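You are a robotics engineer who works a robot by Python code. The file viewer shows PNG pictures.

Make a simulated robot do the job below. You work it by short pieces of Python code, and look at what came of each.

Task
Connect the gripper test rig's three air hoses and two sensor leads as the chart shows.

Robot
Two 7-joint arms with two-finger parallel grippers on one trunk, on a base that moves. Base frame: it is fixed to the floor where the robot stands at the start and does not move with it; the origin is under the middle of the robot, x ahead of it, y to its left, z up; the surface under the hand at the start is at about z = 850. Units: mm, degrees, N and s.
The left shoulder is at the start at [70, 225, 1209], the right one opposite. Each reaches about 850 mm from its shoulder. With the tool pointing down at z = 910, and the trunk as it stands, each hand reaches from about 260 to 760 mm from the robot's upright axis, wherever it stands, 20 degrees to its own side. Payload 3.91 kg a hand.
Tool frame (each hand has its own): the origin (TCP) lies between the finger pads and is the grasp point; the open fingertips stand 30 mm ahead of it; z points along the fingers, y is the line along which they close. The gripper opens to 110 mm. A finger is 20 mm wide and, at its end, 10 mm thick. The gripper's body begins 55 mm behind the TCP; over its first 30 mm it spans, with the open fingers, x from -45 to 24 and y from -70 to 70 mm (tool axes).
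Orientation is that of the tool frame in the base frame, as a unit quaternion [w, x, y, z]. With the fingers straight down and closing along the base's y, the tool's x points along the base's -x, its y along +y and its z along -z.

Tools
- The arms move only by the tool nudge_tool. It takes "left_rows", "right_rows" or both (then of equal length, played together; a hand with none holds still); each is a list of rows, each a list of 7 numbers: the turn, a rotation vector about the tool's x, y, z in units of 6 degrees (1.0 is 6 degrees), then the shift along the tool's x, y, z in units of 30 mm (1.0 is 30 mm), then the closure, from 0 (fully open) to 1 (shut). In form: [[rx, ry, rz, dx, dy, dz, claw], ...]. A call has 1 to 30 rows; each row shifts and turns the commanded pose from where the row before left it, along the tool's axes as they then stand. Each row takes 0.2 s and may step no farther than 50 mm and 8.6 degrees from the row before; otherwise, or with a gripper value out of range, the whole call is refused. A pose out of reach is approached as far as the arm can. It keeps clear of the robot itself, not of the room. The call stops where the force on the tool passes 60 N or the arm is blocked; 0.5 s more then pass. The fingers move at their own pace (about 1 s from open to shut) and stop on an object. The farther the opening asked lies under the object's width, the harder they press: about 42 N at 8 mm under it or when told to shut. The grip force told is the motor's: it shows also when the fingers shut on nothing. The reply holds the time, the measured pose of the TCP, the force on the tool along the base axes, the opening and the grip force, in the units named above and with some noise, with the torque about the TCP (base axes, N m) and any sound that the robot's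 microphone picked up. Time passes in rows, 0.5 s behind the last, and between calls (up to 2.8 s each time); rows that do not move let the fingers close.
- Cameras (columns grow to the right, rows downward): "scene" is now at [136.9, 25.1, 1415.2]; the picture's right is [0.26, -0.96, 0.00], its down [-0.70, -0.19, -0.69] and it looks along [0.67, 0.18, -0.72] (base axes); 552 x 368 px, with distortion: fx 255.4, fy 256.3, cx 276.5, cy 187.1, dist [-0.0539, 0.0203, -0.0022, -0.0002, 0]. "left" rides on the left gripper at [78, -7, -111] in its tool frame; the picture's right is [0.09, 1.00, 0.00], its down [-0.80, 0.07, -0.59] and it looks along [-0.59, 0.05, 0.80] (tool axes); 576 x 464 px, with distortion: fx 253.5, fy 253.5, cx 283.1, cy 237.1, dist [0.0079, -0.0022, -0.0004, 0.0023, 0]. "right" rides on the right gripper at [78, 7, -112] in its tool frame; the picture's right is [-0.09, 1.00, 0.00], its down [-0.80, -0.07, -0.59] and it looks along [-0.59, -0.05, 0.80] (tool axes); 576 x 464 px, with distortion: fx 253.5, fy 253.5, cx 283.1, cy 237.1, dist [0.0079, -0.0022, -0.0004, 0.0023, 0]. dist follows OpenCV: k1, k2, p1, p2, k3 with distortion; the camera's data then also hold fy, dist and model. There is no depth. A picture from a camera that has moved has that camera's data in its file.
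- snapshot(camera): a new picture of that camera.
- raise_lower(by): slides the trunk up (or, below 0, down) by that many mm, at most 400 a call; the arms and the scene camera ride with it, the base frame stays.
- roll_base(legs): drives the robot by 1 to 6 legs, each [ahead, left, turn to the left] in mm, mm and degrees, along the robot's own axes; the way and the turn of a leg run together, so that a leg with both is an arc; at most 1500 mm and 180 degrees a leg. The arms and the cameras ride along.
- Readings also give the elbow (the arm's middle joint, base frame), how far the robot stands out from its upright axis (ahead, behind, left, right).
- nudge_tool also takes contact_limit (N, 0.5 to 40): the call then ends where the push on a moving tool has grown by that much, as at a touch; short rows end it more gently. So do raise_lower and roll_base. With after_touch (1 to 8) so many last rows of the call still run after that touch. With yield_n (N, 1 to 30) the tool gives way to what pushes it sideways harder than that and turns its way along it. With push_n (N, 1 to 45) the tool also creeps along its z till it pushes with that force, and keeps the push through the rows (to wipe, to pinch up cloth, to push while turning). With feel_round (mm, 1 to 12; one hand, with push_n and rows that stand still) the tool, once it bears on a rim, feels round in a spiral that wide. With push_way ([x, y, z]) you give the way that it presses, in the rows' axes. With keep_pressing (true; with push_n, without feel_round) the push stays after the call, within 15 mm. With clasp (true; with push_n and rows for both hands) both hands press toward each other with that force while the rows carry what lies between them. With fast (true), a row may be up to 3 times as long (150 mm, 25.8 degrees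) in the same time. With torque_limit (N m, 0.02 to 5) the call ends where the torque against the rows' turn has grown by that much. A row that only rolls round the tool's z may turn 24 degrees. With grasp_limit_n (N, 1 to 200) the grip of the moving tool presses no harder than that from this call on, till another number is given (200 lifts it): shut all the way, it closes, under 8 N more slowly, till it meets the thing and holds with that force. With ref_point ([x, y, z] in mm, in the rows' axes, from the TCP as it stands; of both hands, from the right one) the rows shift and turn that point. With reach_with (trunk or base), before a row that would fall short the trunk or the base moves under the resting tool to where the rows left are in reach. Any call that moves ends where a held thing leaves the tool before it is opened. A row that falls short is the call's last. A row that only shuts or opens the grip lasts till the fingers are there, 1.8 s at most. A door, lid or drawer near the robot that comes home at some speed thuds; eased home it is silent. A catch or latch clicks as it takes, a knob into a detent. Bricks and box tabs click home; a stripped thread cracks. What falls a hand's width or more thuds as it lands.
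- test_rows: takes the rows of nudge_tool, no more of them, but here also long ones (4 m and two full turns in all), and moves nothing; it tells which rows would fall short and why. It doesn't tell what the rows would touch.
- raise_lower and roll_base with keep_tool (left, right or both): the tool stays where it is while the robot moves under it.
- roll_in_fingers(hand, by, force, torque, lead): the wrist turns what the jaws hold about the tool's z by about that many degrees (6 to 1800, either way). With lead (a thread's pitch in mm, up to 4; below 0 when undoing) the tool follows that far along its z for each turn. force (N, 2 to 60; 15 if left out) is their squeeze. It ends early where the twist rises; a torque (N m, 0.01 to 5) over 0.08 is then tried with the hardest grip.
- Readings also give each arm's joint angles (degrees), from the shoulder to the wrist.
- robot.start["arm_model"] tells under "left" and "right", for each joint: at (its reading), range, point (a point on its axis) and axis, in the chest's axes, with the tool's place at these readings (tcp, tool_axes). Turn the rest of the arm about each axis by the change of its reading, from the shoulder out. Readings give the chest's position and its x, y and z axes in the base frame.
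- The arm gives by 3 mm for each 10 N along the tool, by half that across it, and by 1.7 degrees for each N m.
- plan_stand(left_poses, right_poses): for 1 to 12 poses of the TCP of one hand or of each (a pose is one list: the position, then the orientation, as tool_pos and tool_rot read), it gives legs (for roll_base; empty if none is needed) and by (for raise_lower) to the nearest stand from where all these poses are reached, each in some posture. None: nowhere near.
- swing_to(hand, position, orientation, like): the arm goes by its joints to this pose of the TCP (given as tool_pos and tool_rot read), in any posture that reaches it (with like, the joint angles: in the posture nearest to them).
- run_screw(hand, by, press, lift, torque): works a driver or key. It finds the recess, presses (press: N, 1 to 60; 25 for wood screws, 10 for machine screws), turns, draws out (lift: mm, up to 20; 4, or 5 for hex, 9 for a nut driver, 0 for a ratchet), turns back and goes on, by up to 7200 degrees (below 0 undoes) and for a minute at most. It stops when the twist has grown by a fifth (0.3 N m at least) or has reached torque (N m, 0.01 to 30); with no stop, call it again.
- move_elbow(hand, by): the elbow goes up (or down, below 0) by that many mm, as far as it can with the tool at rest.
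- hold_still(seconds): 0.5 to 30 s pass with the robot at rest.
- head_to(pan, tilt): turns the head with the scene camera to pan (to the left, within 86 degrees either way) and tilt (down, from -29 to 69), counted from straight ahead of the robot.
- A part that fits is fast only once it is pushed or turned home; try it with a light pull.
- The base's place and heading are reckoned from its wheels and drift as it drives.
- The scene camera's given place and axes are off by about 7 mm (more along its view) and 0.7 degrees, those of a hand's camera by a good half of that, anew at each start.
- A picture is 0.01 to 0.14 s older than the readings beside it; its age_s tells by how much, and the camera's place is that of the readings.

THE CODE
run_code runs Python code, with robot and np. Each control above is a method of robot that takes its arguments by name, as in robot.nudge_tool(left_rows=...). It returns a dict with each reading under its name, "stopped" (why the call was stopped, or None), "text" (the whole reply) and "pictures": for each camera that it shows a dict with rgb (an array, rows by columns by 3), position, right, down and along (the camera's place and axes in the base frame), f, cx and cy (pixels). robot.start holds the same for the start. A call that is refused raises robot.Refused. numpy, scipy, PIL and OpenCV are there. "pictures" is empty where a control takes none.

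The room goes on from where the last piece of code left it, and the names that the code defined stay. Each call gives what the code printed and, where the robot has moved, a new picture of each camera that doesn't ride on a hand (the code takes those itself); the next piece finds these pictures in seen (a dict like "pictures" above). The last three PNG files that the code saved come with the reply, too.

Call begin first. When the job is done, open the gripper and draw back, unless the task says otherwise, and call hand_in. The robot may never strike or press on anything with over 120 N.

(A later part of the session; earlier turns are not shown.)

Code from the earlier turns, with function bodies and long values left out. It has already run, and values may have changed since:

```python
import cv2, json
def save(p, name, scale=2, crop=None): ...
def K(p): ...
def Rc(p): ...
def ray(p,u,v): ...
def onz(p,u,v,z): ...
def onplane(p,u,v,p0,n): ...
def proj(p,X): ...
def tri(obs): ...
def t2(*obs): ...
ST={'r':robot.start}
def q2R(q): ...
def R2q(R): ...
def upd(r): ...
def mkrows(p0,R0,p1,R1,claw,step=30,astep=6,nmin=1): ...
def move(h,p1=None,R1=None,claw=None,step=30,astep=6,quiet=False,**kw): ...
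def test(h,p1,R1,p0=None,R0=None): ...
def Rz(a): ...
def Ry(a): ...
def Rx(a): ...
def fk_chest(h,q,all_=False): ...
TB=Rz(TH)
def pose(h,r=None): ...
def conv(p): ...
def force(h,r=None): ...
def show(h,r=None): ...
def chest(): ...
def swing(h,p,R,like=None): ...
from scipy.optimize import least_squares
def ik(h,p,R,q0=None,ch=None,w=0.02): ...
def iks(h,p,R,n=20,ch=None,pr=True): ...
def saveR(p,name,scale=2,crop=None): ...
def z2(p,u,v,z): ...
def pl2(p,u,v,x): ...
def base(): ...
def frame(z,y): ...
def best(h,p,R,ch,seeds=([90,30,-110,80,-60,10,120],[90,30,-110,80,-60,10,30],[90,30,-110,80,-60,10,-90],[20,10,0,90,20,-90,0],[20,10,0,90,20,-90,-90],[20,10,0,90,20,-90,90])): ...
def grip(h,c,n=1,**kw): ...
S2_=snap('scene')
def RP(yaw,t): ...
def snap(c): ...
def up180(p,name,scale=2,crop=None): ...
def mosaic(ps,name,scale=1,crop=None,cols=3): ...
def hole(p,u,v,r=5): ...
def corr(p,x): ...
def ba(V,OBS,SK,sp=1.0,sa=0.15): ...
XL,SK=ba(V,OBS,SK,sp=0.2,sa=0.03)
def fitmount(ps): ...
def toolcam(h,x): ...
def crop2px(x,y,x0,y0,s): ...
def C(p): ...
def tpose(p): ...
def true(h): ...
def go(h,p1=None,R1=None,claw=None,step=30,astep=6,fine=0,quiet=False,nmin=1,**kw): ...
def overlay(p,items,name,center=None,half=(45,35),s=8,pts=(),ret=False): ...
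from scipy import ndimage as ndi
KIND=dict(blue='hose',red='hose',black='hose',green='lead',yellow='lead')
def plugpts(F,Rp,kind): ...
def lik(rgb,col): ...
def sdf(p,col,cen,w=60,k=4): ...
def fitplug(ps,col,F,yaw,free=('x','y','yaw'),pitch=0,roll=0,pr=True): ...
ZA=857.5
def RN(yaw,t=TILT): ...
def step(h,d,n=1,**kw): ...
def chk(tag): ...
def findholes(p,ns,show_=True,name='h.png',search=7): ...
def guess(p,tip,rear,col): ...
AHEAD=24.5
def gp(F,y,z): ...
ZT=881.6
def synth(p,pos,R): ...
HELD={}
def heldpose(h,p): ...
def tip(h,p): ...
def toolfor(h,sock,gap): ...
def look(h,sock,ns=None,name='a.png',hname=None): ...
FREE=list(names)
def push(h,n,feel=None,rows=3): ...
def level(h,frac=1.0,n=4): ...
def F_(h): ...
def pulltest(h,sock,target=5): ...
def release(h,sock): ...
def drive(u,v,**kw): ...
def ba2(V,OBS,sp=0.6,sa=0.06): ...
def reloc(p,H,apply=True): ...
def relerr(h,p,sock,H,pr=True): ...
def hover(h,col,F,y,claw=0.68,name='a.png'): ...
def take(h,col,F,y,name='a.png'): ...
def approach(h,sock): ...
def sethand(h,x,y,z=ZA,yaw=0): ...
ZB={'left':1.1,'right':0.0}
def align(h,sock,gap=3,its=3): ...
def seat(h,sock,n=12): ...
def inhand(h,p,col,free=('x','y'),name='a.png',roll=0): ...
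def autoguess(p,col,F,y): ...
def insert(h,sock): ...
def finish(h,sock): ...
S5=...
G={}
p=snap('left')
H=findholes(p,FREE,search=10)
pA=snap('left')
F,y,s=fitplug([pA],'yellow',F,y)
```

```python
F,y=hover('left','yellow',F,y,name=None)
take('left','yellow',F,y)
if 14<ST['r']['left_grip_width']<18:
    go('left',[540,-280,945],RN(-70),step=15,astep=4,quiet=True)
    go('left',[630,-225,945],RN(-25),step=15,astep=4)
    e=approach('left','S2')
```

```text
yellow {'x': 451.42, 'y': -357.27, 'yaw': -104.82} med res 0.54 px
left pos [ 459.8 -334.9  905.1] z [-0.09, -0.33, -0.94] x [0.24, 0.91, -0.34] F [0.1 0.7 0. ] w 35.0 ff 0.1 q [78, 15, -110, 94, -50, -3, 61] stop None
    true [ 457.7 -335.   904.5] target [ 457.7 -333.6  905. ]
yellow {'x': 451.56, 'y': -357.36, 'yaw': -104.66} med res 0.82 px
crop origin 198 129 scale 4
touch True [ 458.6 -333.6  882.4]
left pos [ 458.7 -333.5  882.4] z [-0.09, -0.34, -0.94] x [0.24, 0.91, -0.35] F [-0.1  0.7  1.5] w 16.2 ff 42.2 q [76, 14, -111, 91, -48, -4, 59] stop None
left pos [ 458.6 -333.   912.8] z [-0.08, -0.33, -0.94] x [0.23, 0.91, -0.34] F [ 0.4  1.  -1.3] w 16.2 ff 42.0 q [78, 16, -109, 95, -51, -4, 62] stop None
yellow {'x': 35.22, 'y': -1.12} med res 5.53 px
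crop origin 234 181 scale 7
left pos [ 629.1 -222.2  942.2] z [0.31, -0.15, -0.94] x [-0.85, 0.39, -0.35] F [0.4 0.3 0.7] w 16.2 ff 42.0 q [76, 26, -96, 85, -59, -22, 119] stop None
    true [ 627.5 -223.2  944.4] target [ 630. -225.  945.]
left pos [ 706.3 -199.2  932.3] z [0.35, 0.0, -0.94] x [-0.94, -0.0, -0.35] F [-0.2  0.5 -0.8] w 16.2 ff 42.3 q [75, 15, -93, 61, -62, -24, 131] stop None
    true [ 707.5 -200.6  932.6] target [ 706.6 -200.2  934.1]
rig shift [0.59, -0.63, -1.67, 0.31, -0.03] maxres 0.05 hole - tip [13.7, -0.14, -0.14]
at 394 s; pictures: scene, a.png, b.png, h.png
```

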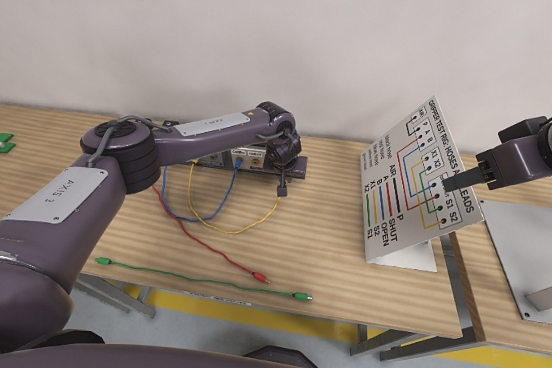

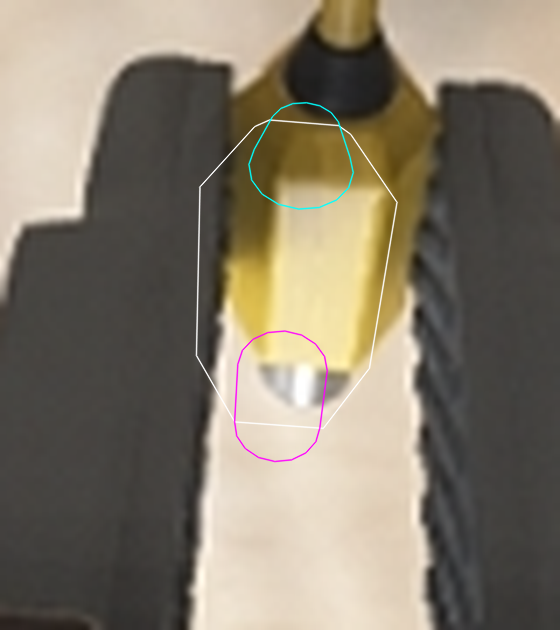

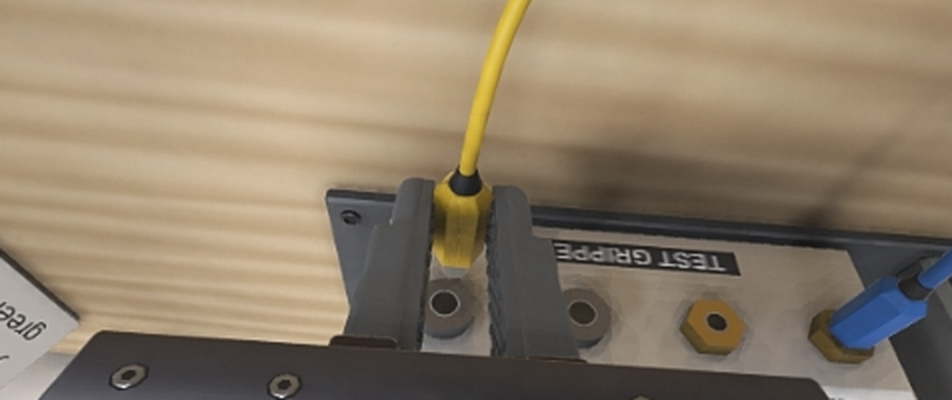

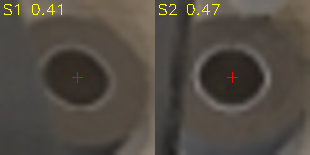

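```python
import inspect
def visible(p,uv):
    lim=259+(uv[0]-100)*0.06 if p['cam']=='left' else 273-(uv[0]-100)*0.06
    return 15<uv[0]<560 and 15<uv[1]<lim
def findholes(p,ns,show_=True,name='h.png',search=7):
    from scipy.optimize import minimize
    c=C(p);out={};tiles=[]
    for n in ns:
        uv=proj(c,SK[n])
        if not visible(p,uv): continue
        a=np.radians(np.arange(24)*15);rh=4.0 if n in('AIR','P','A','B','OPEN','SHUT') else 5.2
        ring=lambda r: proj(c,SK[n]+np.c_[0*a,r*np.cos(a),r*np.sin(a)])
        inn=np.vstack([ring(rh*.25),ring(rh*.55),ring(rh*.8)]);out_=np.vstack([ring(rh*1.2),ring(rh*1.5)])
        g=p['rgb'][...,0].astype(float)
        def sc(d):
            i=ndi.map_coordinates(g,(inn+d)[:,::-1].T,order=1);o=ndi.map_coordinates(g,(out_+d)[:,::-1].T,order=1)
            return -(np.mean(np.log(o+10))-np.mean(np.log(i+10))-0.7*np.std(np.log(o+10)))
        gr=[np.array([x,y],float) for x in np.arange(-search,search+.1,1) for y in np.arange(-search,search+.1,1)]
        d=min(gr,key=sc)
        s=minimize(sc,d,method='Nelder-Mead',options=dict(xatol=.02,initial_simplex=[d,d+[.6,0],d+[0,.6]]))
        out[n]=(uv+s.x,-s.fun)
        t=cv2.getRectSubPix(p['rgb'],(31,31),tuple(uv+s.x));t=cv2.resize(t,None,fx=5,fy=5,interpolation=cv2.INTER_CUBIC);cv2.drawMarker(t,(77,77),(255,0,0),0,10,1);cv2.putText(t,'%s %.2f'%(n,-s.fun),(2,14),0,.5,(255,255,0));tiles.append(t)
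    if show_ and tiles: mosaic(tiles,name,1,None,6)
    return out
def bypin(h,u,v,name='a.png'):
    q=synth(HELD[h]['pic'],[0,0,ZT],RN(0));c=C(q);k=HELD[h]['kind']
    def f(x):
        d=plugpts(np.array([x[0],x[1],ZA]),np.eye(3),k);uv=proj(c,np.vstack([d['p1'],d['p2']]))
        return [uv[:,0].mean()-u,uv[:,1].max()-v]
    x=least_squares(f,[24,0]).x;print('in hand',x);sethand(h,*x)
    overlay(q,[(np.array([x[0],x[1],ZA]),np.eye(3),k)],name,half=(40,45),s=7)
bypin('left',*crop2px(306,406,234,181,7))
e=look('left','S2',FREE,name='b.png',hname='h.png')
```

```text
in hand [24.4  1.3]
crop origin 239 171 scale 7
rig shift [0.85, -0.59, -1.82, 0.28, -0.05] maxres 0.08 hole - tip [24.83, -2.5, -0.29]
  used ['SHUT', 'S1', 'S2']
crop origin 237 183 scale 7
at 394 s; pictures: a.png, h.png, b.png
```

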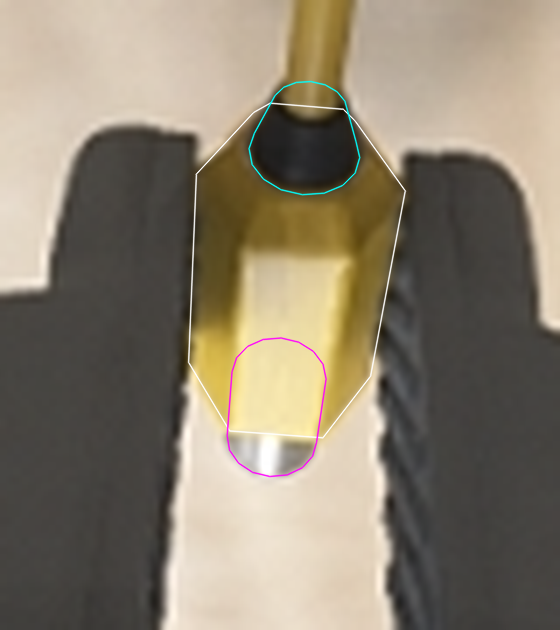

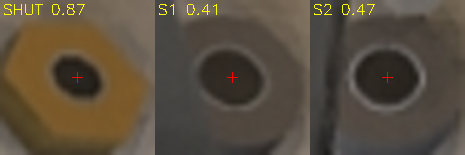

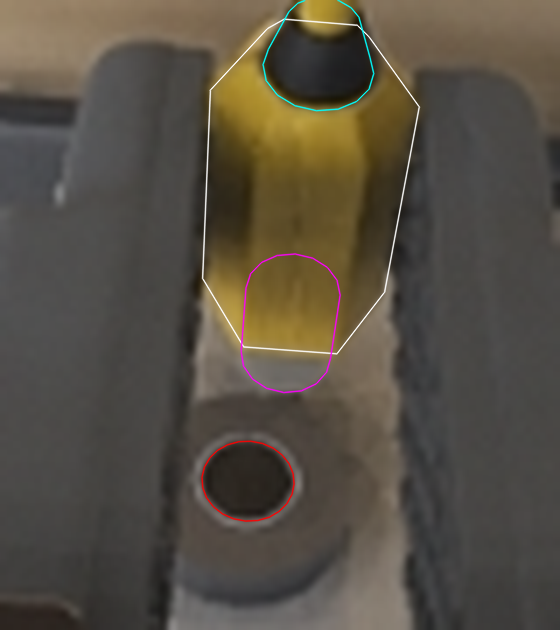

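```python
ZB['left']=0.7
step('left',e+[-10,0,ZB['left']],3,contact_limit=3)
ok=insert('left','S2')
```

```text
rig shift [-0.81, 0.34, 0.05, 0.24, 0.04] maxres 0.07 hole - tip [9.69, 0.44, -0.64]
  used ['SHUT', 'S1']
rig shift [0.1, -0.57, -0.03, 0.27, 0.0] maxres 0.01 hole - tip [3.87, -0.48, -1.45]
  used ['SHUT', 'S1']
rig shift [-1.66, 0.22, -0.69, 0.32, 0.0] maxres 0.02 hole - tip [3.77, -0.08, -0.45]
  used ['SHUT', 'S1']
crop origin 237 183 scale 7
left pos [ 731.3 -201.7  933.8] z [0.35, 0.0, -0.94] x [-0.94, -0.01, -0.35] F [-0.3  0.6  1.5] w 16.2 ff 42.2 q [75, 11, -93, 51, -60, -21, 127] stop stopped in row 6 (left hand): the force on the tool changed by as much as was asked; the commanded pose now lies on the row's line, as far along as the tool got
rig shift [-0.61, -0.73, -0.93, 0.27, 0.01] maxres 0.03 hole - tip [-0.38, -0.04, -1.03]
  used ['SHUT', 'S1']
crop origin 237 183 scale 7
left pos [ 738.1 -202.4  936.5] z [0.29, 0.01, -0.96] x [-0.96, -0.0, -0.29] F [-2.1  0.8  2. ] w 16.2 ff 41.7 q [76, 6, -92, 42, -63, -17, 123] stop stopped in row 3 (left hand): it sank and bears again, or is held from two sides; the commanded pose is now the measured one
   >> ["left joints allow a turn about the tool's z of: [330.0, -180.0]", 'the left tool went since the first touch: [5.1, 2.0, 2.1]']
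rig shift [-0.12, 0.13, -0.38, 0.24, 0.01] maxres 0.03 hole - tip [-7.05, -0.45, -0.43]
  used ['SHUT', 'S1']
left pos [ 737.2 -201.6  934.7] z [0.34, 0.0, -0.94] x [-0.94, -0.01, -0.34] F [-1.2  1.1  2. ] w 16.2 ff 41.6 q [75, 10, -92, 49, -60, -20, 125] stop None
rig shift [-0.14, -0.33, -1.18, 0.3, -0.03] maxres 0.03 hole - tip [-6.2, -0.07, -1.05]
  used ['SHUT', 'S1']
left pos [ 742.2 -201.5  934.6] z [0.33, 0.0, -0.94] x [-0.94, -0.0, -0.33] F [-9.9  2.3  2.5] w 16.2 ff 42.4 q [75, 7, -92, 44, -60, -18, 123] stop None
   >> heard: snap
rig shift [-0.36, 0.62, -0.23, 0.32, -0.02] maxres 0.03 hole - tip [-10.49, -0.06, -1.03]
  used ['SHUT', 'S1']
crop origin 237 183 scale 7
at 405 s; pictures: scene, b.png, a.png
```

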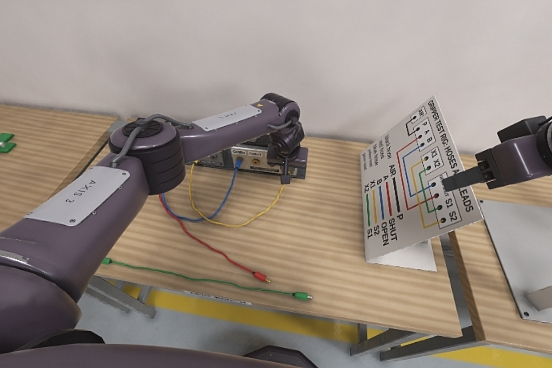

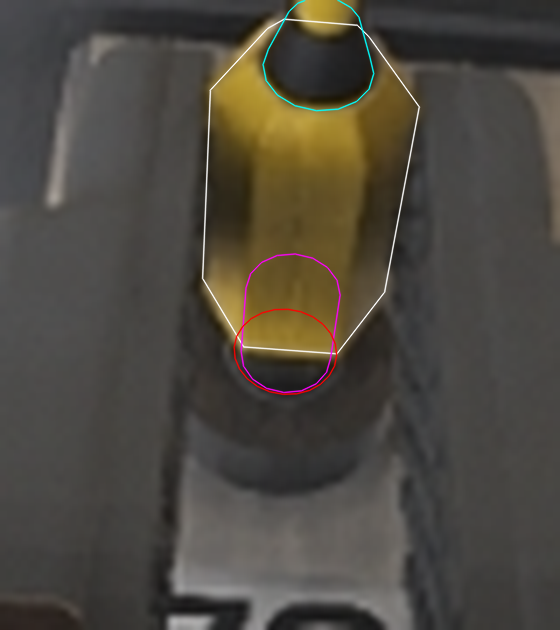

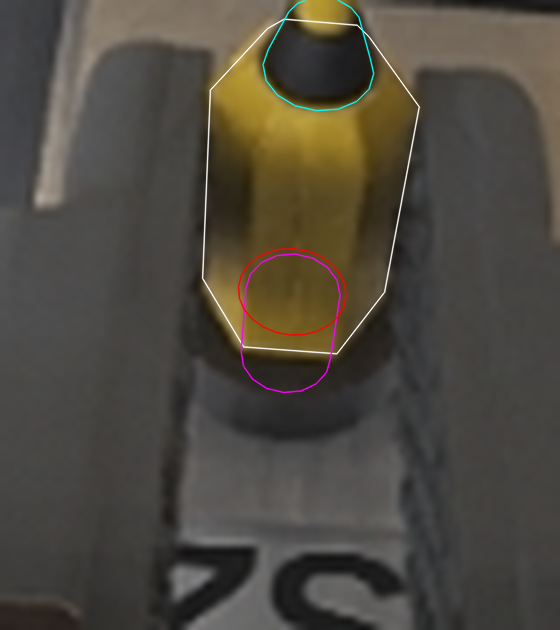

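```python
ZB['left']=1.0
if finish('left','S2'):
    go('left',[560,-170,1020],RN(-60),claw=0.735,quiet=True)
    F,y=G['red'];go('left',gp(F,y,960),RN(y));pA=snap('left')
    F=autoguess(pA,'red',F,y);F,y,s=fitplug([pA],'red',F,y)
    F,y=hover('left','red',F,y,claw=0.735)
```

```text
rig shift [-0.35, 0.65, -0.25, 0.31, -0.02] maxres 0.02 hole - tip [-10.47, -0.04, -1.05]
  used ['SHUT', 'S1']
pull [ 5.6 -1.1 -2.4]
rig shift [-0.11, -0.89, -0.67, 0.28, -0.01] maxres 0.01 hole - tip [-10.46, -0.1, -0.94]
  used ['SHUT', 'S1']
before opening [ 2.8 -0.8  0.7]
left pos [ 741.1 -201.5  933. ] z [0.34, -0.0, -0.94] x [-0.94, -0.0, -0.34] F [ 0.3  0.7 -0.3] w 33.7 ff 0.0 q [75, 9, -92, 47, -60, -20, 124] stop None
left pos [ 719.1 -201.5  976.8] z [0.34, 0.0, -0.94] x [-0.94, -0.0, -0.34] F [-0.8  0.5  0.3] w 33.7 ff 0.1 q [78, 15, -88, 61, -67, -24, 131] stop None
    true [ 717.8 -201.3  976.5] target [ 717.6 -201.4  975.3]
left pos [ 422.4 -164.9  960.7] z [-0.09, -0.33, -0.94] x [0.25, 0.91, -0.34] F [0.2 0.  0. ] w 29.3 ff 0.1 q [76, 52, -100, 120, -60, -4, 48] stop None
    true [ 420.8 -165.1  960. ] target [ 422.  -166.1  960. ]
red {'x': 415.72, 'y': -192.01, 'yaw': -107.62} med res 0.30 px
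red {'x': 415.42, 'y': -191.77, 'yaw': -108.61} med res 0.37 px
left pos [ 423.9 -171.1  901.4] z [-0.11, -0.32, -0.94] x [0.3, 0.89, -0.34] F [ 1.  -0.2 -0.9] w 29.3 ff 0.1 q [70, 47, -103, 111, -55, -8, 40] stop None
    true [ 423.3 -170.8  902. ] target [ 423.2 -168.5  905. ]
red {'x': 416.18, 'y': -191.03, 'yaw': -107.56} med res 0.57 px
crop origin 198 130 scale 4
at 422 s; pictures: scene, a.png
```

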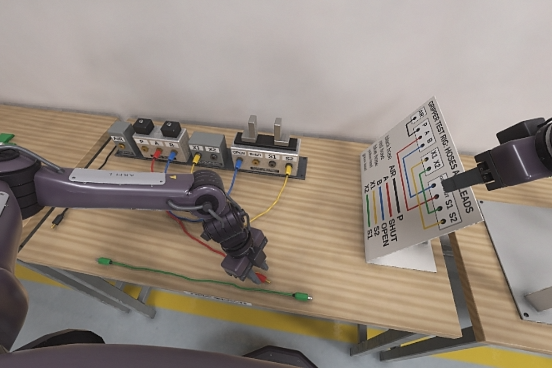

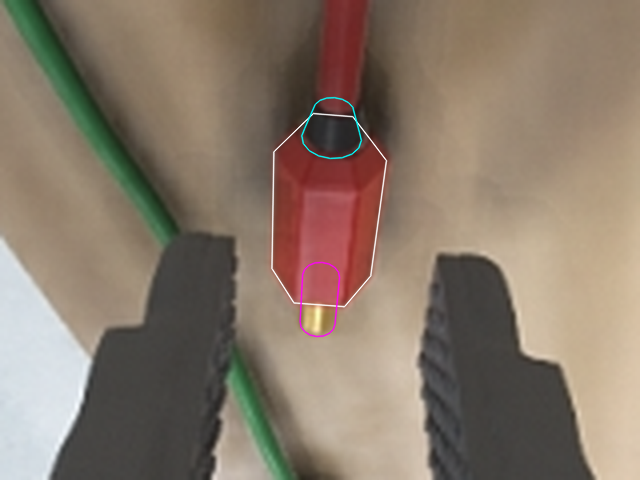

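```python
p=snap('left');c=C(p)
for uv in[(85,110),(160,225),(240,380),(285,475)]:
    X=onz(c,*crop2px(*uv,198,130,4),852.5);print(Rz(y).T@(X-F))
F=np.array([415.8,-191.5,ZA]);y=-108
grip('left',0.78,2)
go('left',gp(F,y,893),RN(y),step=6,contact_limit=4)
p=snap('left');overlay(p,[(F,Rz(y),'hose')],'a.png',half=(80,60),s=4)
```

```text
[-27.8 -38.1  -5. ]
[ -4.3 -28.5  -5. ]
[ 39.4 -15.2  -5. ]
[76.6 -4.9 -5. ]
left pos [ 425.3 -170.7  902.8] z [-0.11, -0.32, -0.94] x [0.29, 0.89, -0.34] F [0.3 0.1 0.2] w 24.5 ff 0.1 q [70, 47, -103, 111, -55, -7, 40] stop None
left pos [ 424.1 -167.2  892.7] z [-0.11, -0.33, -0.94] x [0.29, 0.89, -0.35] F [-0.6 -0.4 -0.2] w 24.5 ff 0.0 q [69, 47, -103, 110, -54, -7, 38] stop None
    true [ 424.6 -167.7  892.2] target [ 423.4 -168.2  893. ]
crop origin 196 144 scale 4
at 424 s; pictures: scene, a.png
```

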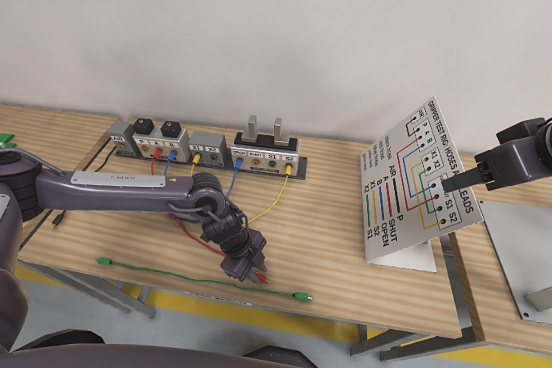

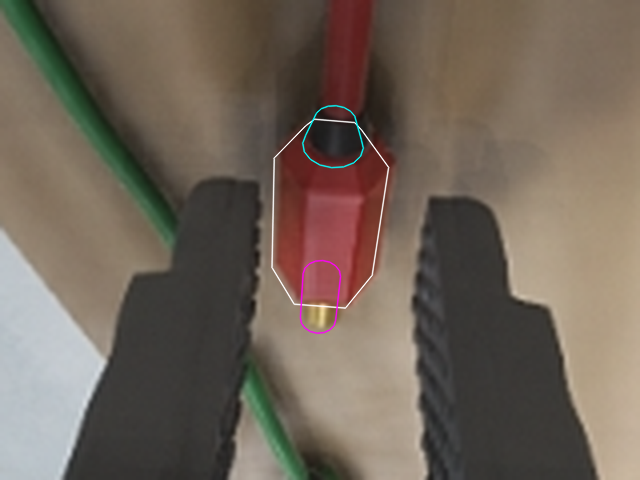

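```python
def inhand(h,p,col,name='a.png',**k):
    q=synth(p,[0,0,ZT],RN(0));y0={'left':1.15,'right':-0.9}[h]
    F,y,s=fitplug([q],col,[AHEAD,y0,ZA],0,('x',))
    if abs(F[0]-AHEAD)>3: F[0]=AHEAD
    HELD[h]=dict(col=col,kind=KIND[col],pic=p);sethand(h,F[0],y0)
    if name: overlay(q,[(F,np.eye(3),KIND[col])],name,half=(40,45),s=7)
take('left','red',F,y)
if 14<ST['r']['left_grip_width']<18:
    go('left',[490,-140,985],RN(-80),step=15,astep=4,quiet=True)
    go('left',[620,-105,985],RN(-25),step=15,astep=4)
    e=approach('left','SHUT')
```

```text
touch True [ 423.  -168.8  882. ]
left pos [ 423.9 -169.8  882.1] z [-0.1, -0.33, -0.94] x [0.29, 0.89, -0.34] F [-0.4  0.6  0.9] w 16.9 ff 42.3 q [68, 47, -104, 109, -52, -9, 38] stop None
left pos [ 421.1 -169.4  910.1] z [-0.1, -0.33, -0.94] x [0.29, 0.89, -0.34] F [-0.2  0.7 -0.4] w 16.9 ff 42.5 q [70, 49, -102, 113, -56, -8, 41] stop None
red {'x': 22.63} med res 6.07 px
crop origin 239 170 scale 7
left pos [ 618.7 -103.4  982.5] z [0.31, -0.15, -0.94] x [-0.85, 0.39, -0.34] F [ 0.3  0.1 -0.7] w 16.9 ff 42.4 q [76, 47, -89, 97, -62, -18, 110] stop None
    true [ 620.8 -103.7  984. ] target [ 620. -105.  985.]
left pos [718.  -92.2 933.2] z [0.34, 0.0, -0.94] x [-0.94, -0.0, -0.34] F [-0.3  0.3  0.4] w 16.9 ff 41.9 q [72, 29, -89, 66, -59, -22, 120] stop None
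    true [716.7 -93.  932.9] target [716.7 -92.4 934.1]
rig shift [-0.41, -0.01, -1.1, 0.32, 0.09] maxres 0.10 hole - tip [13.55, 0.57, 0.01]
at 439 s; pictures: scene, a.png, b.png, h.png
```

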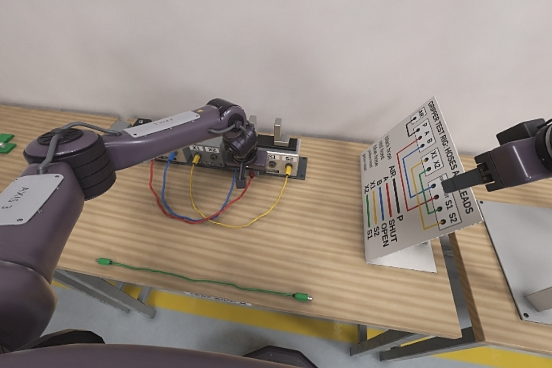

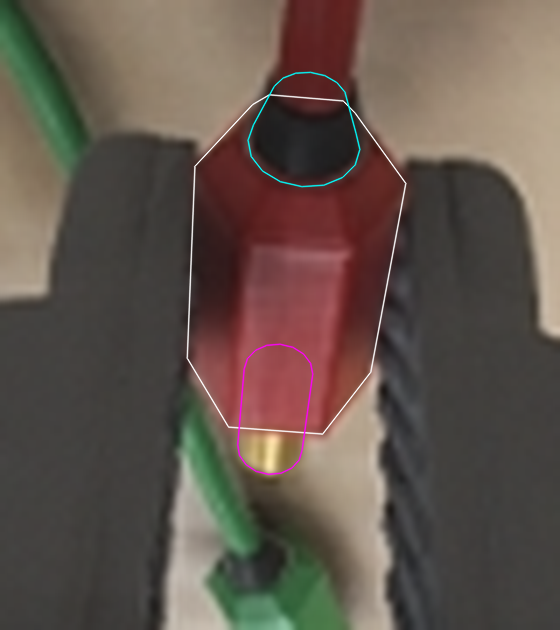

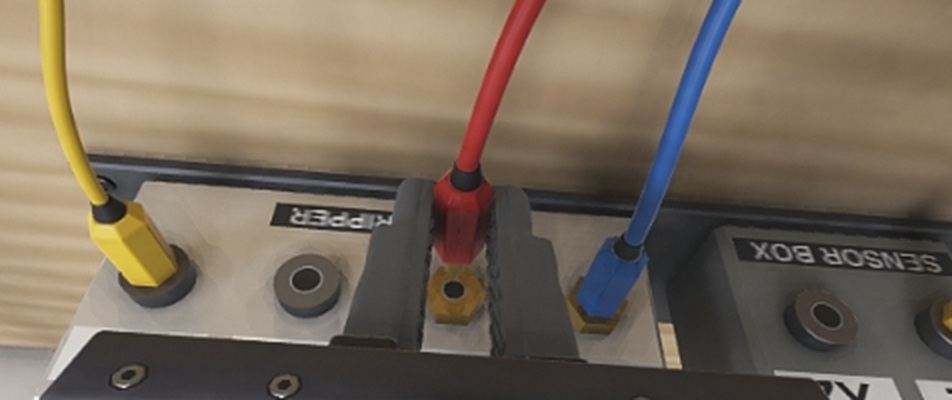

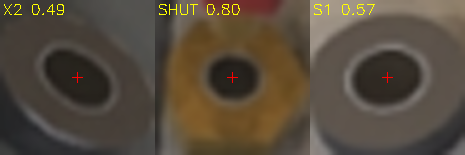

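```python
sethand('left',23.0,1.05)
ok=insert('left','SHUT')
```

```text
rig shift [-0.53, 0.11, -1.0, 0.22, 0.03] maxres 0.02 hole - tip [13.06, 0.79, 0.11]
  used ['X2', 'S1']
rig shift [-0.11, 0.64, -1.16, 0.18, 0.05] maxres 0.03 hole - tip [4.54, 0.16, -0.63]
  used ['X2', 'S1']
rig shift [-0.1, 0.65, -1.16, 0.18, 0.05] maxres 0.03 hole - tip [4.55, 0.17, -0.63]
  used ['X2', 'S1']
crop origin 237 182 scale 7
left pos [731.9 -92.6 933.5] z [0.34, 0.0, -0.94] x [-0.94, -0.0, -0.34] F [-1.   0.7 -0.5] w 16.9 ff 41.8 q [73, 27, -89, 61, -59, -20, 118] stop stopped in row 7 (left hand): the force on the tool changed by as much as was asked; the commanded pose now lies on the row's line, as far along as the tool got
rig shift [-0.18, 1.29, -1.19, 0.2, 0.04] maxres 0.02 hole - tip [-1.49, 0.31, -0.82]
  used ['X2', 'S1']
crop origin 237 182 scale 7
left pos [738.9 -93.3 934.9] z [0.32, 0.01, -0.95] x [-0.95, -0.01, -0.32] F [-3.5  0.2  1.8] w 16.9 ff 41.5 q [74, 24, -88, 55, -60, -19, 117] stop stopped in row 3 (left hand): it sank and bears again, or is held from two sides; the commanded pose is now the measured one
   >> ["left joints allow a turn about the tool's z of: [320.0, -210.0]", 'the left tool went since the first touch: [5.2, 1.5, 0.6]']
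rig shift [-0.64, -0.01, -0.89, 0.27, 0.0] maxres 0.01 hole - tip [-8.21, 0.12, -1.0]
  used ['X2', 'S1']
left pos [738.4 -92.  934.4] z [0.34, 0.0, -0.94] x [-0.94, -0.0, -0.34] F [-3.3 -0.4  1.3] w 16.9 ff 42.5 q [73, 26, -88, 57, -59, -19, 117] stop None
rig shift [0.3, -0.1, 0.17, 0.24, 0.02] maxres 0.01 hole - tip [-8.25, 0.19, -1.06]
  used ['X2', 'S1']
left pos [743.1 -91.9 933.2] z [0.34, 0.0, -0.94] x [-0.94, -0.0, -0.34] F [-12.4   0.1   2.3] w 16.9 ff 42.4 q [73, 24, -88, 54, -59, -18, 115] stop None
   >> heard: snap
rig shift [0.01, -0.54, -1.2, 0.33, -0.04] maxres 0.02 hole - tip [-12.83, 0.14, -0.94]
  used ['X2', 'S1']
crop origin 237 182 scale 7
at 448 s; pictures: scene, b.png, a.png
```

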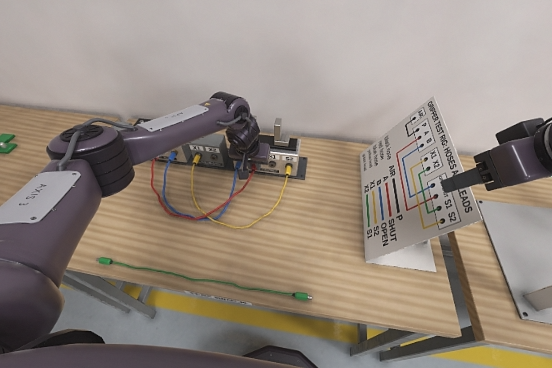

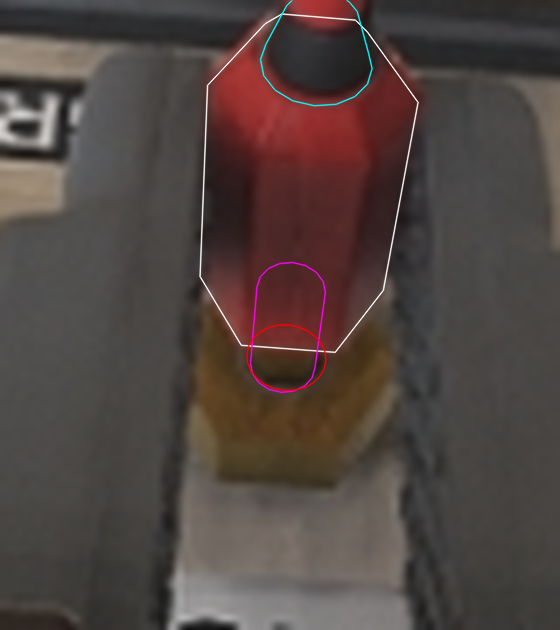

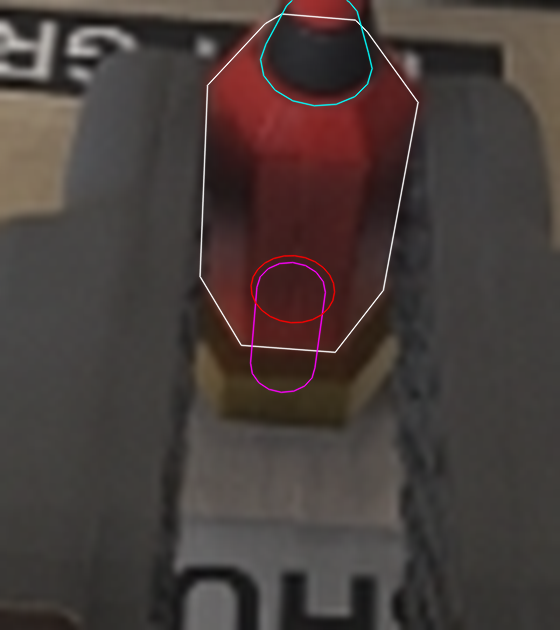

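```python
if finish('left','SHUT'):
    go('left',[560,-200,1020],RN(-55),claw=0.735,quiet=True)
    F,y=G['green'];go('left',gp(F,y,960),RN(y));pA=snap('left')
    F=autoguess(pA,'green',F,y);F,y,s=fitplug([pA],'green',F,y)
    F,y=hover('left','green',F,y,claw=0.735)
```

```text
rig shift [0.01, -0.54, -1.2, 0.33, -0.04] maxres 0.02 hole - tip [-12.84, 0.14, -0.94]
  used ['X2', 'S1']
pull [4.6 0.8 1.5]
rig shift [-0.48, 0.41, 0.06, 0.23, 0.03] maxres 0.01 hole - tip [-12.84, 0.2, -0.94]
  used ['X2', 'S1']
before opening [2.5 0.6 1. ]
left pos [741.7 -92.2 934.2] z [0.35, 0.0, -0.94] x [-0.94, -0.01, -0.35] F [-1.1  0.4 -0.4] w 33.4 ff 0.1 q [73, 25, -88, 57, -58, -20, 116] stop None
left pos [718.4 -92.7 975.5] z [0.35, 0.0, -0.94] x [-0.94, -0.01, -0.35] F [0.8 0.1 0.6] w 33.4 ff 0.1 q [75, 31, -85, 69, -65, -23, 122] stop None
    true [717.6 -92.2 975.4] target [717.9 -92.4 976.4]
left pos [ 389.2 -277.4  959.1] z [0.01, -0.34, -0.94] x [-0.02, 0.94, -0.34] F [-0.4  0.6 -0.2] w 29.3 ff 0.0 q [69, 32, -96, 120, -62, -22, 80] stop None
    true [ 387.6 -277.5  958.7] target [ 388.  -278.9  960. ]
green {'x': 389.53, 'y': -303.26, 'yaw': -90.03} med res 0.30 px
green {'x': 390.28, 'y': -303.65, 'yaw': -90.33} med res 0.18 px
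left pos [ 390.6 -280.8  905.6] z [-0.0, -0.35, -0.94] x [0.0, 0.94, -0.35] F [ 0.7 -0.3  0. ] w 29.3 ff 0.0 q [65, 31, -101, 113, -54, -24, 70] stop None
    true [ 390.  -279.6  905.8] target [ 390.4 -279.1  905. ]
green {'x': 389.95, 'y': -303.72, 'yaw': -89.73} med res 0.32 px
crop origin 199 128 scale 4
at 464 s; pictures: scene, a.png
```

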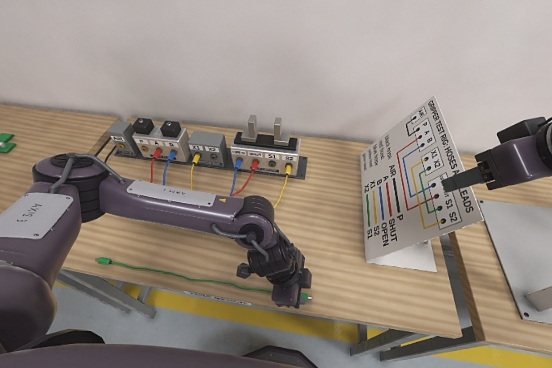

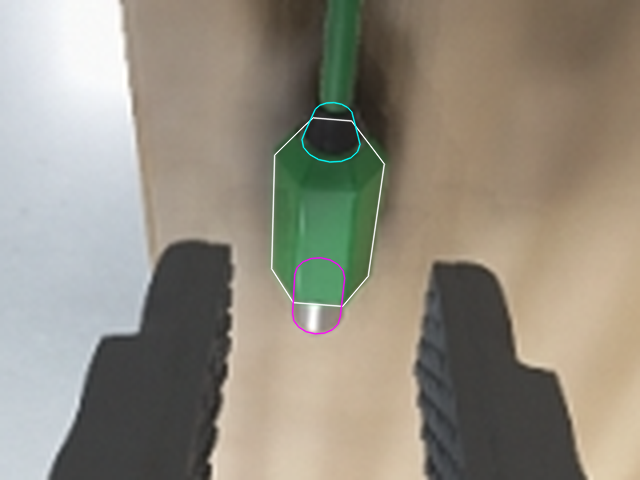

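```python
take('left','green',F,y)
if 14<ST['r']['left_grip_width']<18:
    go('left',[500,-265,965],RN(-70),step=15,astep=4,quiet=True)
    go('left',[620,-185,985],RN(-25),step=15,astep=4)
    e=approach('left','S1')
```

```text
touch True [ 389.2 -279.3  882.7]
left pos [ 390.6 -279.5  882.5] z [-0.0, -0.34, -0.94] x [-0.0, 0.94, -0.34] F [-0.3  0.2 -0.7] w 16.4 ff 42.3 q [63, 31, -102, 110, -51, -25, 67] stop None
left pos [ 389.5 -280.4  911.2] z [-0.0, -0.34, -0.94] x [-0.0, 0.94, -0.34] F [ 0.6 -0.  -0.3] w 16.4 ff 42.0 q [65, 32, -99, 114, -56, -24, 72] stop None
green {'x': 23.65} med res 0.50 px
crop origin 239 171 scale 7
left pos [ 621.  -185.9  985.1] z [0.31, -0.14, -0.94] x [-0.85, 0.4, -0.34] F [-0.4  0.  -0.8] w 16.4 ff 42.3 q [73, 34, -84, 92, -68, -25, 116] stop None
    true [ 620.7 -186.8  984.9] target [ 620. -185.  985.]
left pos [ 717.2 -146.   934.6] z [0.35, 0.0, -0.94] x [-0.94, -0.0, -0.35] F [-0.3 -1.1  0.7] w 16.4 ff 41.5 q [71, 22, -85, 62, -62, -27, 122] stop None
    true [ 717.3 -146.4  934.5] target [ 718.  -147.4  934.1]
rig shift [-0.11, -0.5, -1.22, 0.16, 0.05] maxres 0.03 hole - tip [14.47, -1.42, -1.73]
at 479 s; pictures: scene, a.png, b.png, h.png
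```

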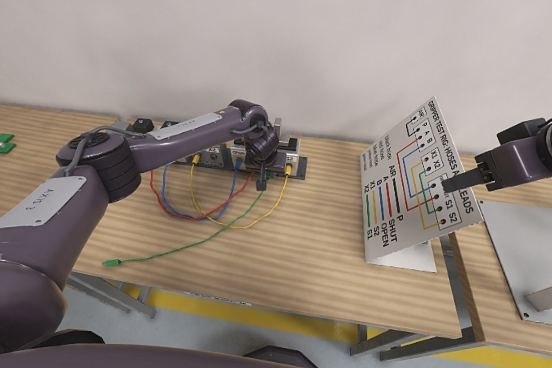

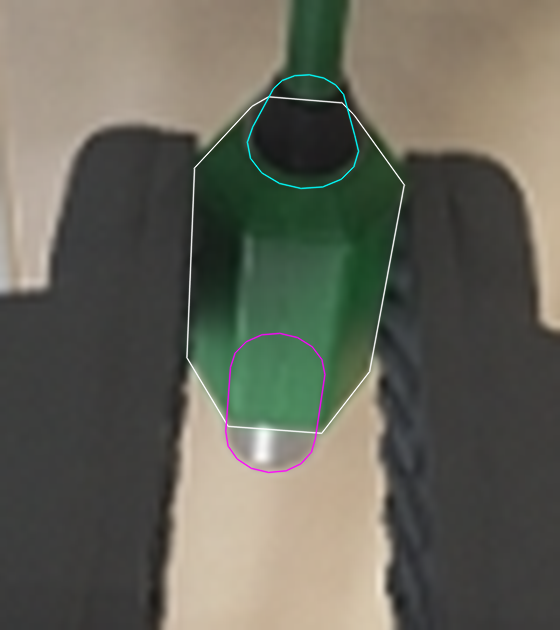

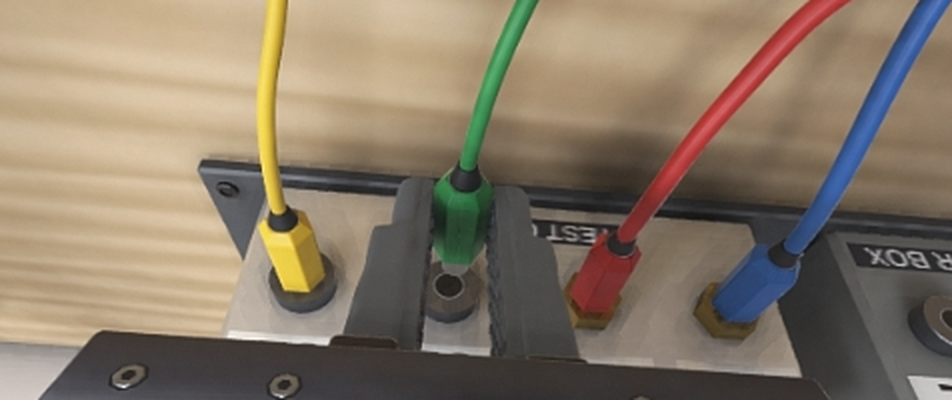

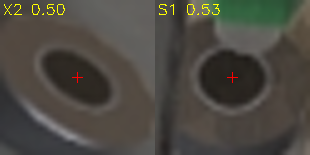

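```python
def insert2(h,sock,gap=15):
    for i in range(3):
        e=look(h,sock,FREE,name='a.png')+[0,0,ZB[h]]
        if np.hypot(e[1],e[2])<0.6 or i==2: break
        step(h,e-[gap,0,0],3,contact_limit=3)
    step(h,[e[0]-4,e[1],e[2]],5,contact_limit=4)
    e=look(h,sock,[n for n in FREE if n!=sock],name='a.png')
    r=step(h,[14,0,0],14,contact_limit=5);show(h)
    e=look(h,sock,[n for n in FREE if n!=sock],name='b.png')
sethand('left',23.3,1.15)
insert2('left','S1')
```

```text
rig shift [-0.09, -0.5, -1.26, 0.15, 0.05] maxres 0.03 hole - tip [14.84, -1.42, -1.78]
  used ['X2', 'S1']
crop origin 237 182 scale 7
rig shift [-1.21, -0.03, -2.02, 0.27, 0.0] maxres 0.02 hole - tip [14.8, -1.15, -1.22]
  used ['X2', 'S1']
crop origin 237 182 scale 7
rig shift [-1.15, 0.68, -0.65, 0.18, 0.08] maxres 0.04 hole - tip [14.0, -0.1, -1.07]
  used ['X2', 'S1']
crop origin 237 182 scale 7
rig shift [-0.79, -0.0, -1.2, 0.32, -0.02] maxres 0.01 hole - tip [4.77, 0.75, -1.3]
  used ['X2']
crop origin 237 182 scale 7
left pos [ 736.4 -147.2  933.2] z [0.34, 0.0, -0.94] x [-0.94, -0.0, -0.34] F [ 0.8  1.3 -0.9] w 16.4 ff 42.0 q [72, 19, -84, 55, -61, -24, 118] stop stopped in row 12 (left hand): the force on the tool changed by as much as was asked; the commanded pose now lies on the row's line, as far along as the tool got
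rig shift [-0.47, 0.29, -0.06, 0.3, -0.0] maxres 0.00 hole - tip [-3.35, 0.48, -1.26]
  used ['X2']
crop origin 237 182 scale 7
at 484 s; pictures: scene, a.png, b.png
```

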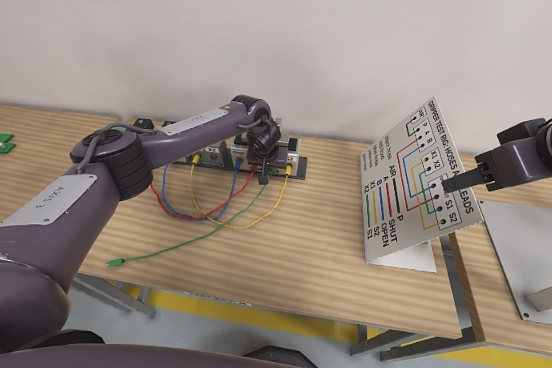

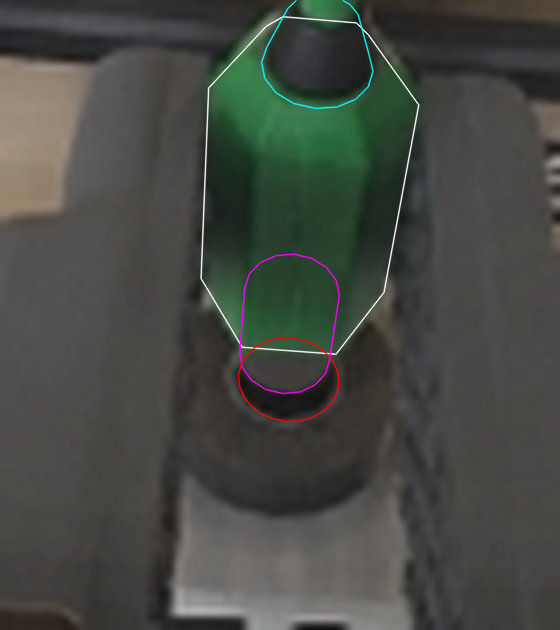

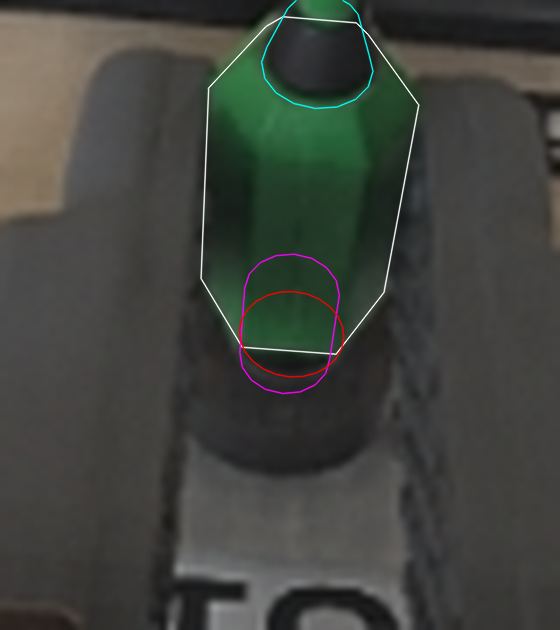

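```python
ok=seat('left','S1')
```

```text
left pos [ 742.4 -146.3  934.3] z [0.33, 0.0, -0.94] x [-0.94, -0.0, -0.33] F [-2.6 -0.9 -0.4] w 16.4 ff 41.9 q [71, 17, -81, 51, -62, -25, 115] stop stopped in row 3 (left hand): it sank and bears again, or is held from two sides; the commanded pose is now the measured one
   >> heard: snap
   >> ["left joints allow a turn about the tool's z of: [330.0, -190.0]", 'the left tool went since the first touch: [4.4, 1.5, 0.1]']
Traceback (most recent call last):
  File "code60", line 4, in seat
    r=push(h,n,2);e=look(h,sock,ns,name=None)
                    ~~~~^^^^^^^^^^^^^^^^^^^^^
  File "code47", line 13, in look
    e,s=relerr(h,p,sock,H);print('  used',list(H))
        ~~~~~~^^^^^^^^^^^^
  File "code56", line 37, in relerr
    s=least_squares(f,np.zeros(5),loss='soft_l1',f_scale=2);S_=T(s.x)
  File "code56", line 36, in f
    S_=T(x);return np.r_[np.concatenate([proj(c,S_[n])-H[n][0] for n in ns])/0.2,(x[3]-ST['rigyaw'])/0.25,x[4]/0.15,x[:3]/2.0]
                         ~~~~~~~~~~~~~~^^^^^^^^^^^^^^^^^^^^^^^^^^^^^^^^^^^^^
ValueError: need at least one array to concatenate
at 501 s; pictures: scene
```

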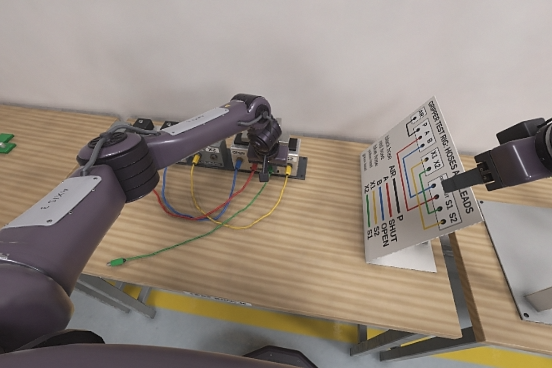

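```python
_relerr=relerr
def relerr(h,p,sock,H,pr=True):
    if not H:
        e=SK[sock]-tip(h,p);print('no holes; by readings hole - tip',e);return e,SK[sock]
    return _relerr(h,p,sock,H,pr)
def imshift(p,q):
    a=cv2.cvtColor(p['rgb'],cv2.COLOR_RGB2GRAY).astype(np.float32);b=cv2.cvtColor(q['rgb'],cv2.COLOR_RGB2GRAY).astype(np.float32)
    W=np.eye(2,3,dtype=np.float32);box=(slice(234,272),slice(269,288)) if p['cam']=='left' else (slice(234,266),slice(273,293))
    cc,W=cv2.findTransformECC(a[box],b[box],W,cv2.MOTION_TRANSLATION,(3,100,1e-6),None,1)
    return W[:,2]
def finish(h,sock):
    p0=snap(h)
    r=step(h,[5,0,0],6,contact_limit=14) if force(h)[0]>-8 else None
    show(h);p1=snap(h);print('shift by pressing px',np.round(imshift(p0,p1),2).tolist())
    f,e=pulltest(h,sock);p2=snap(h);d=imshift(p1,p2);print('shift by pulling px',np.round(d,2).tolist(),'(0.75 px a mm)')
    mosaic([p0,p1,p2],'a.png',4,(240,170,320,280))
    if f[0]>3.5 and abs(d[1])<0.6:
        release(h,sock);return True
    print('PULL TEST FAILED');return False
ok=finish('left','S1')
```

```text
left pos [ 743.3 -147.7  934.7] z [0.32, 0.0, -0.95] x [-0.95, -0.0, -0.32] F [-10.5   1.9   1.2] w 16.4 ff 41.9 q [71, 16, -81, 48, -62, -25, 114] stop None
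shift by pressing px [0.30000001192092896, -0.9700000286102295]
pull [4.3 1.5 2.1]
no holes; by readings hole - tip [-9.7  0.8 -1.3]
  used []
shift by pulling px [-0.09000000357627869, 0.1899999976158142] (0.75 px a mm)
before opening [2.7 0.8 1. ]
left pos [ 742.4 -145.8  935.2] z [0.34, 0.0, -0.94] x [-0.94, -0.0, -0.34] F [-0.2  0.3 -0.3] w 33.4 ff 0.0 q [70, 17, -81, 51, -62, -26, 115] stop None
left pos [ 720.6 -144.3  976.7] z [0.34, 0.0, -0.94] x [-0.94, -0.0, -0.34] F [-0.4  0.6 -0.4] w 33.4 ff 0.1 q [72, 23, -78, 64, -69, -29, 122] stop None
    true [ 719.3 -145.1  977.3] target [ 719.3 -146.   977.6]
at 511 s; pictures: scene, a.png
```

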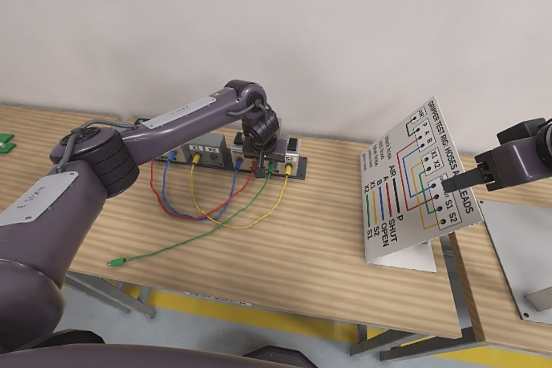

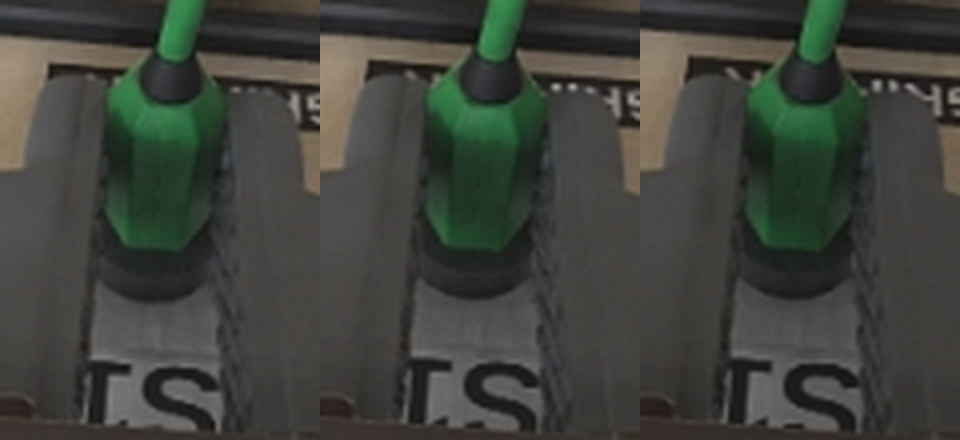

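```python
go('left',[735,-90,1010],RN(-70,5),claw=0.0)
p=snap('left');save(p,'a.png',3,(130,20,480,280))
go('left',[560,100,1150],RN(-20,20),claw=0.5,quiet=True)
drive(78,330)
r=upd(robot.head_to(pan=0,tilt=52))
S5=snap('scene');save(S5,'b.png',2)
```

```text
left pos [ 729.7  -86.7 1007. ] z [0.0, -0.08, -1.0] x [-0.36, 0.93, -0.08] F [-20.5   4.6  -5.3] w 107.5 ff 0.2 q [88, 8, -108, 28, -77, 19, 42] stop None
    true [ 728.6  -87.1 1007.6] target [ 735.  -90. 1010.]
base [ 83.  316.2  -0.5] None
at 521 s; pictures: scene, a.png, b.png
```

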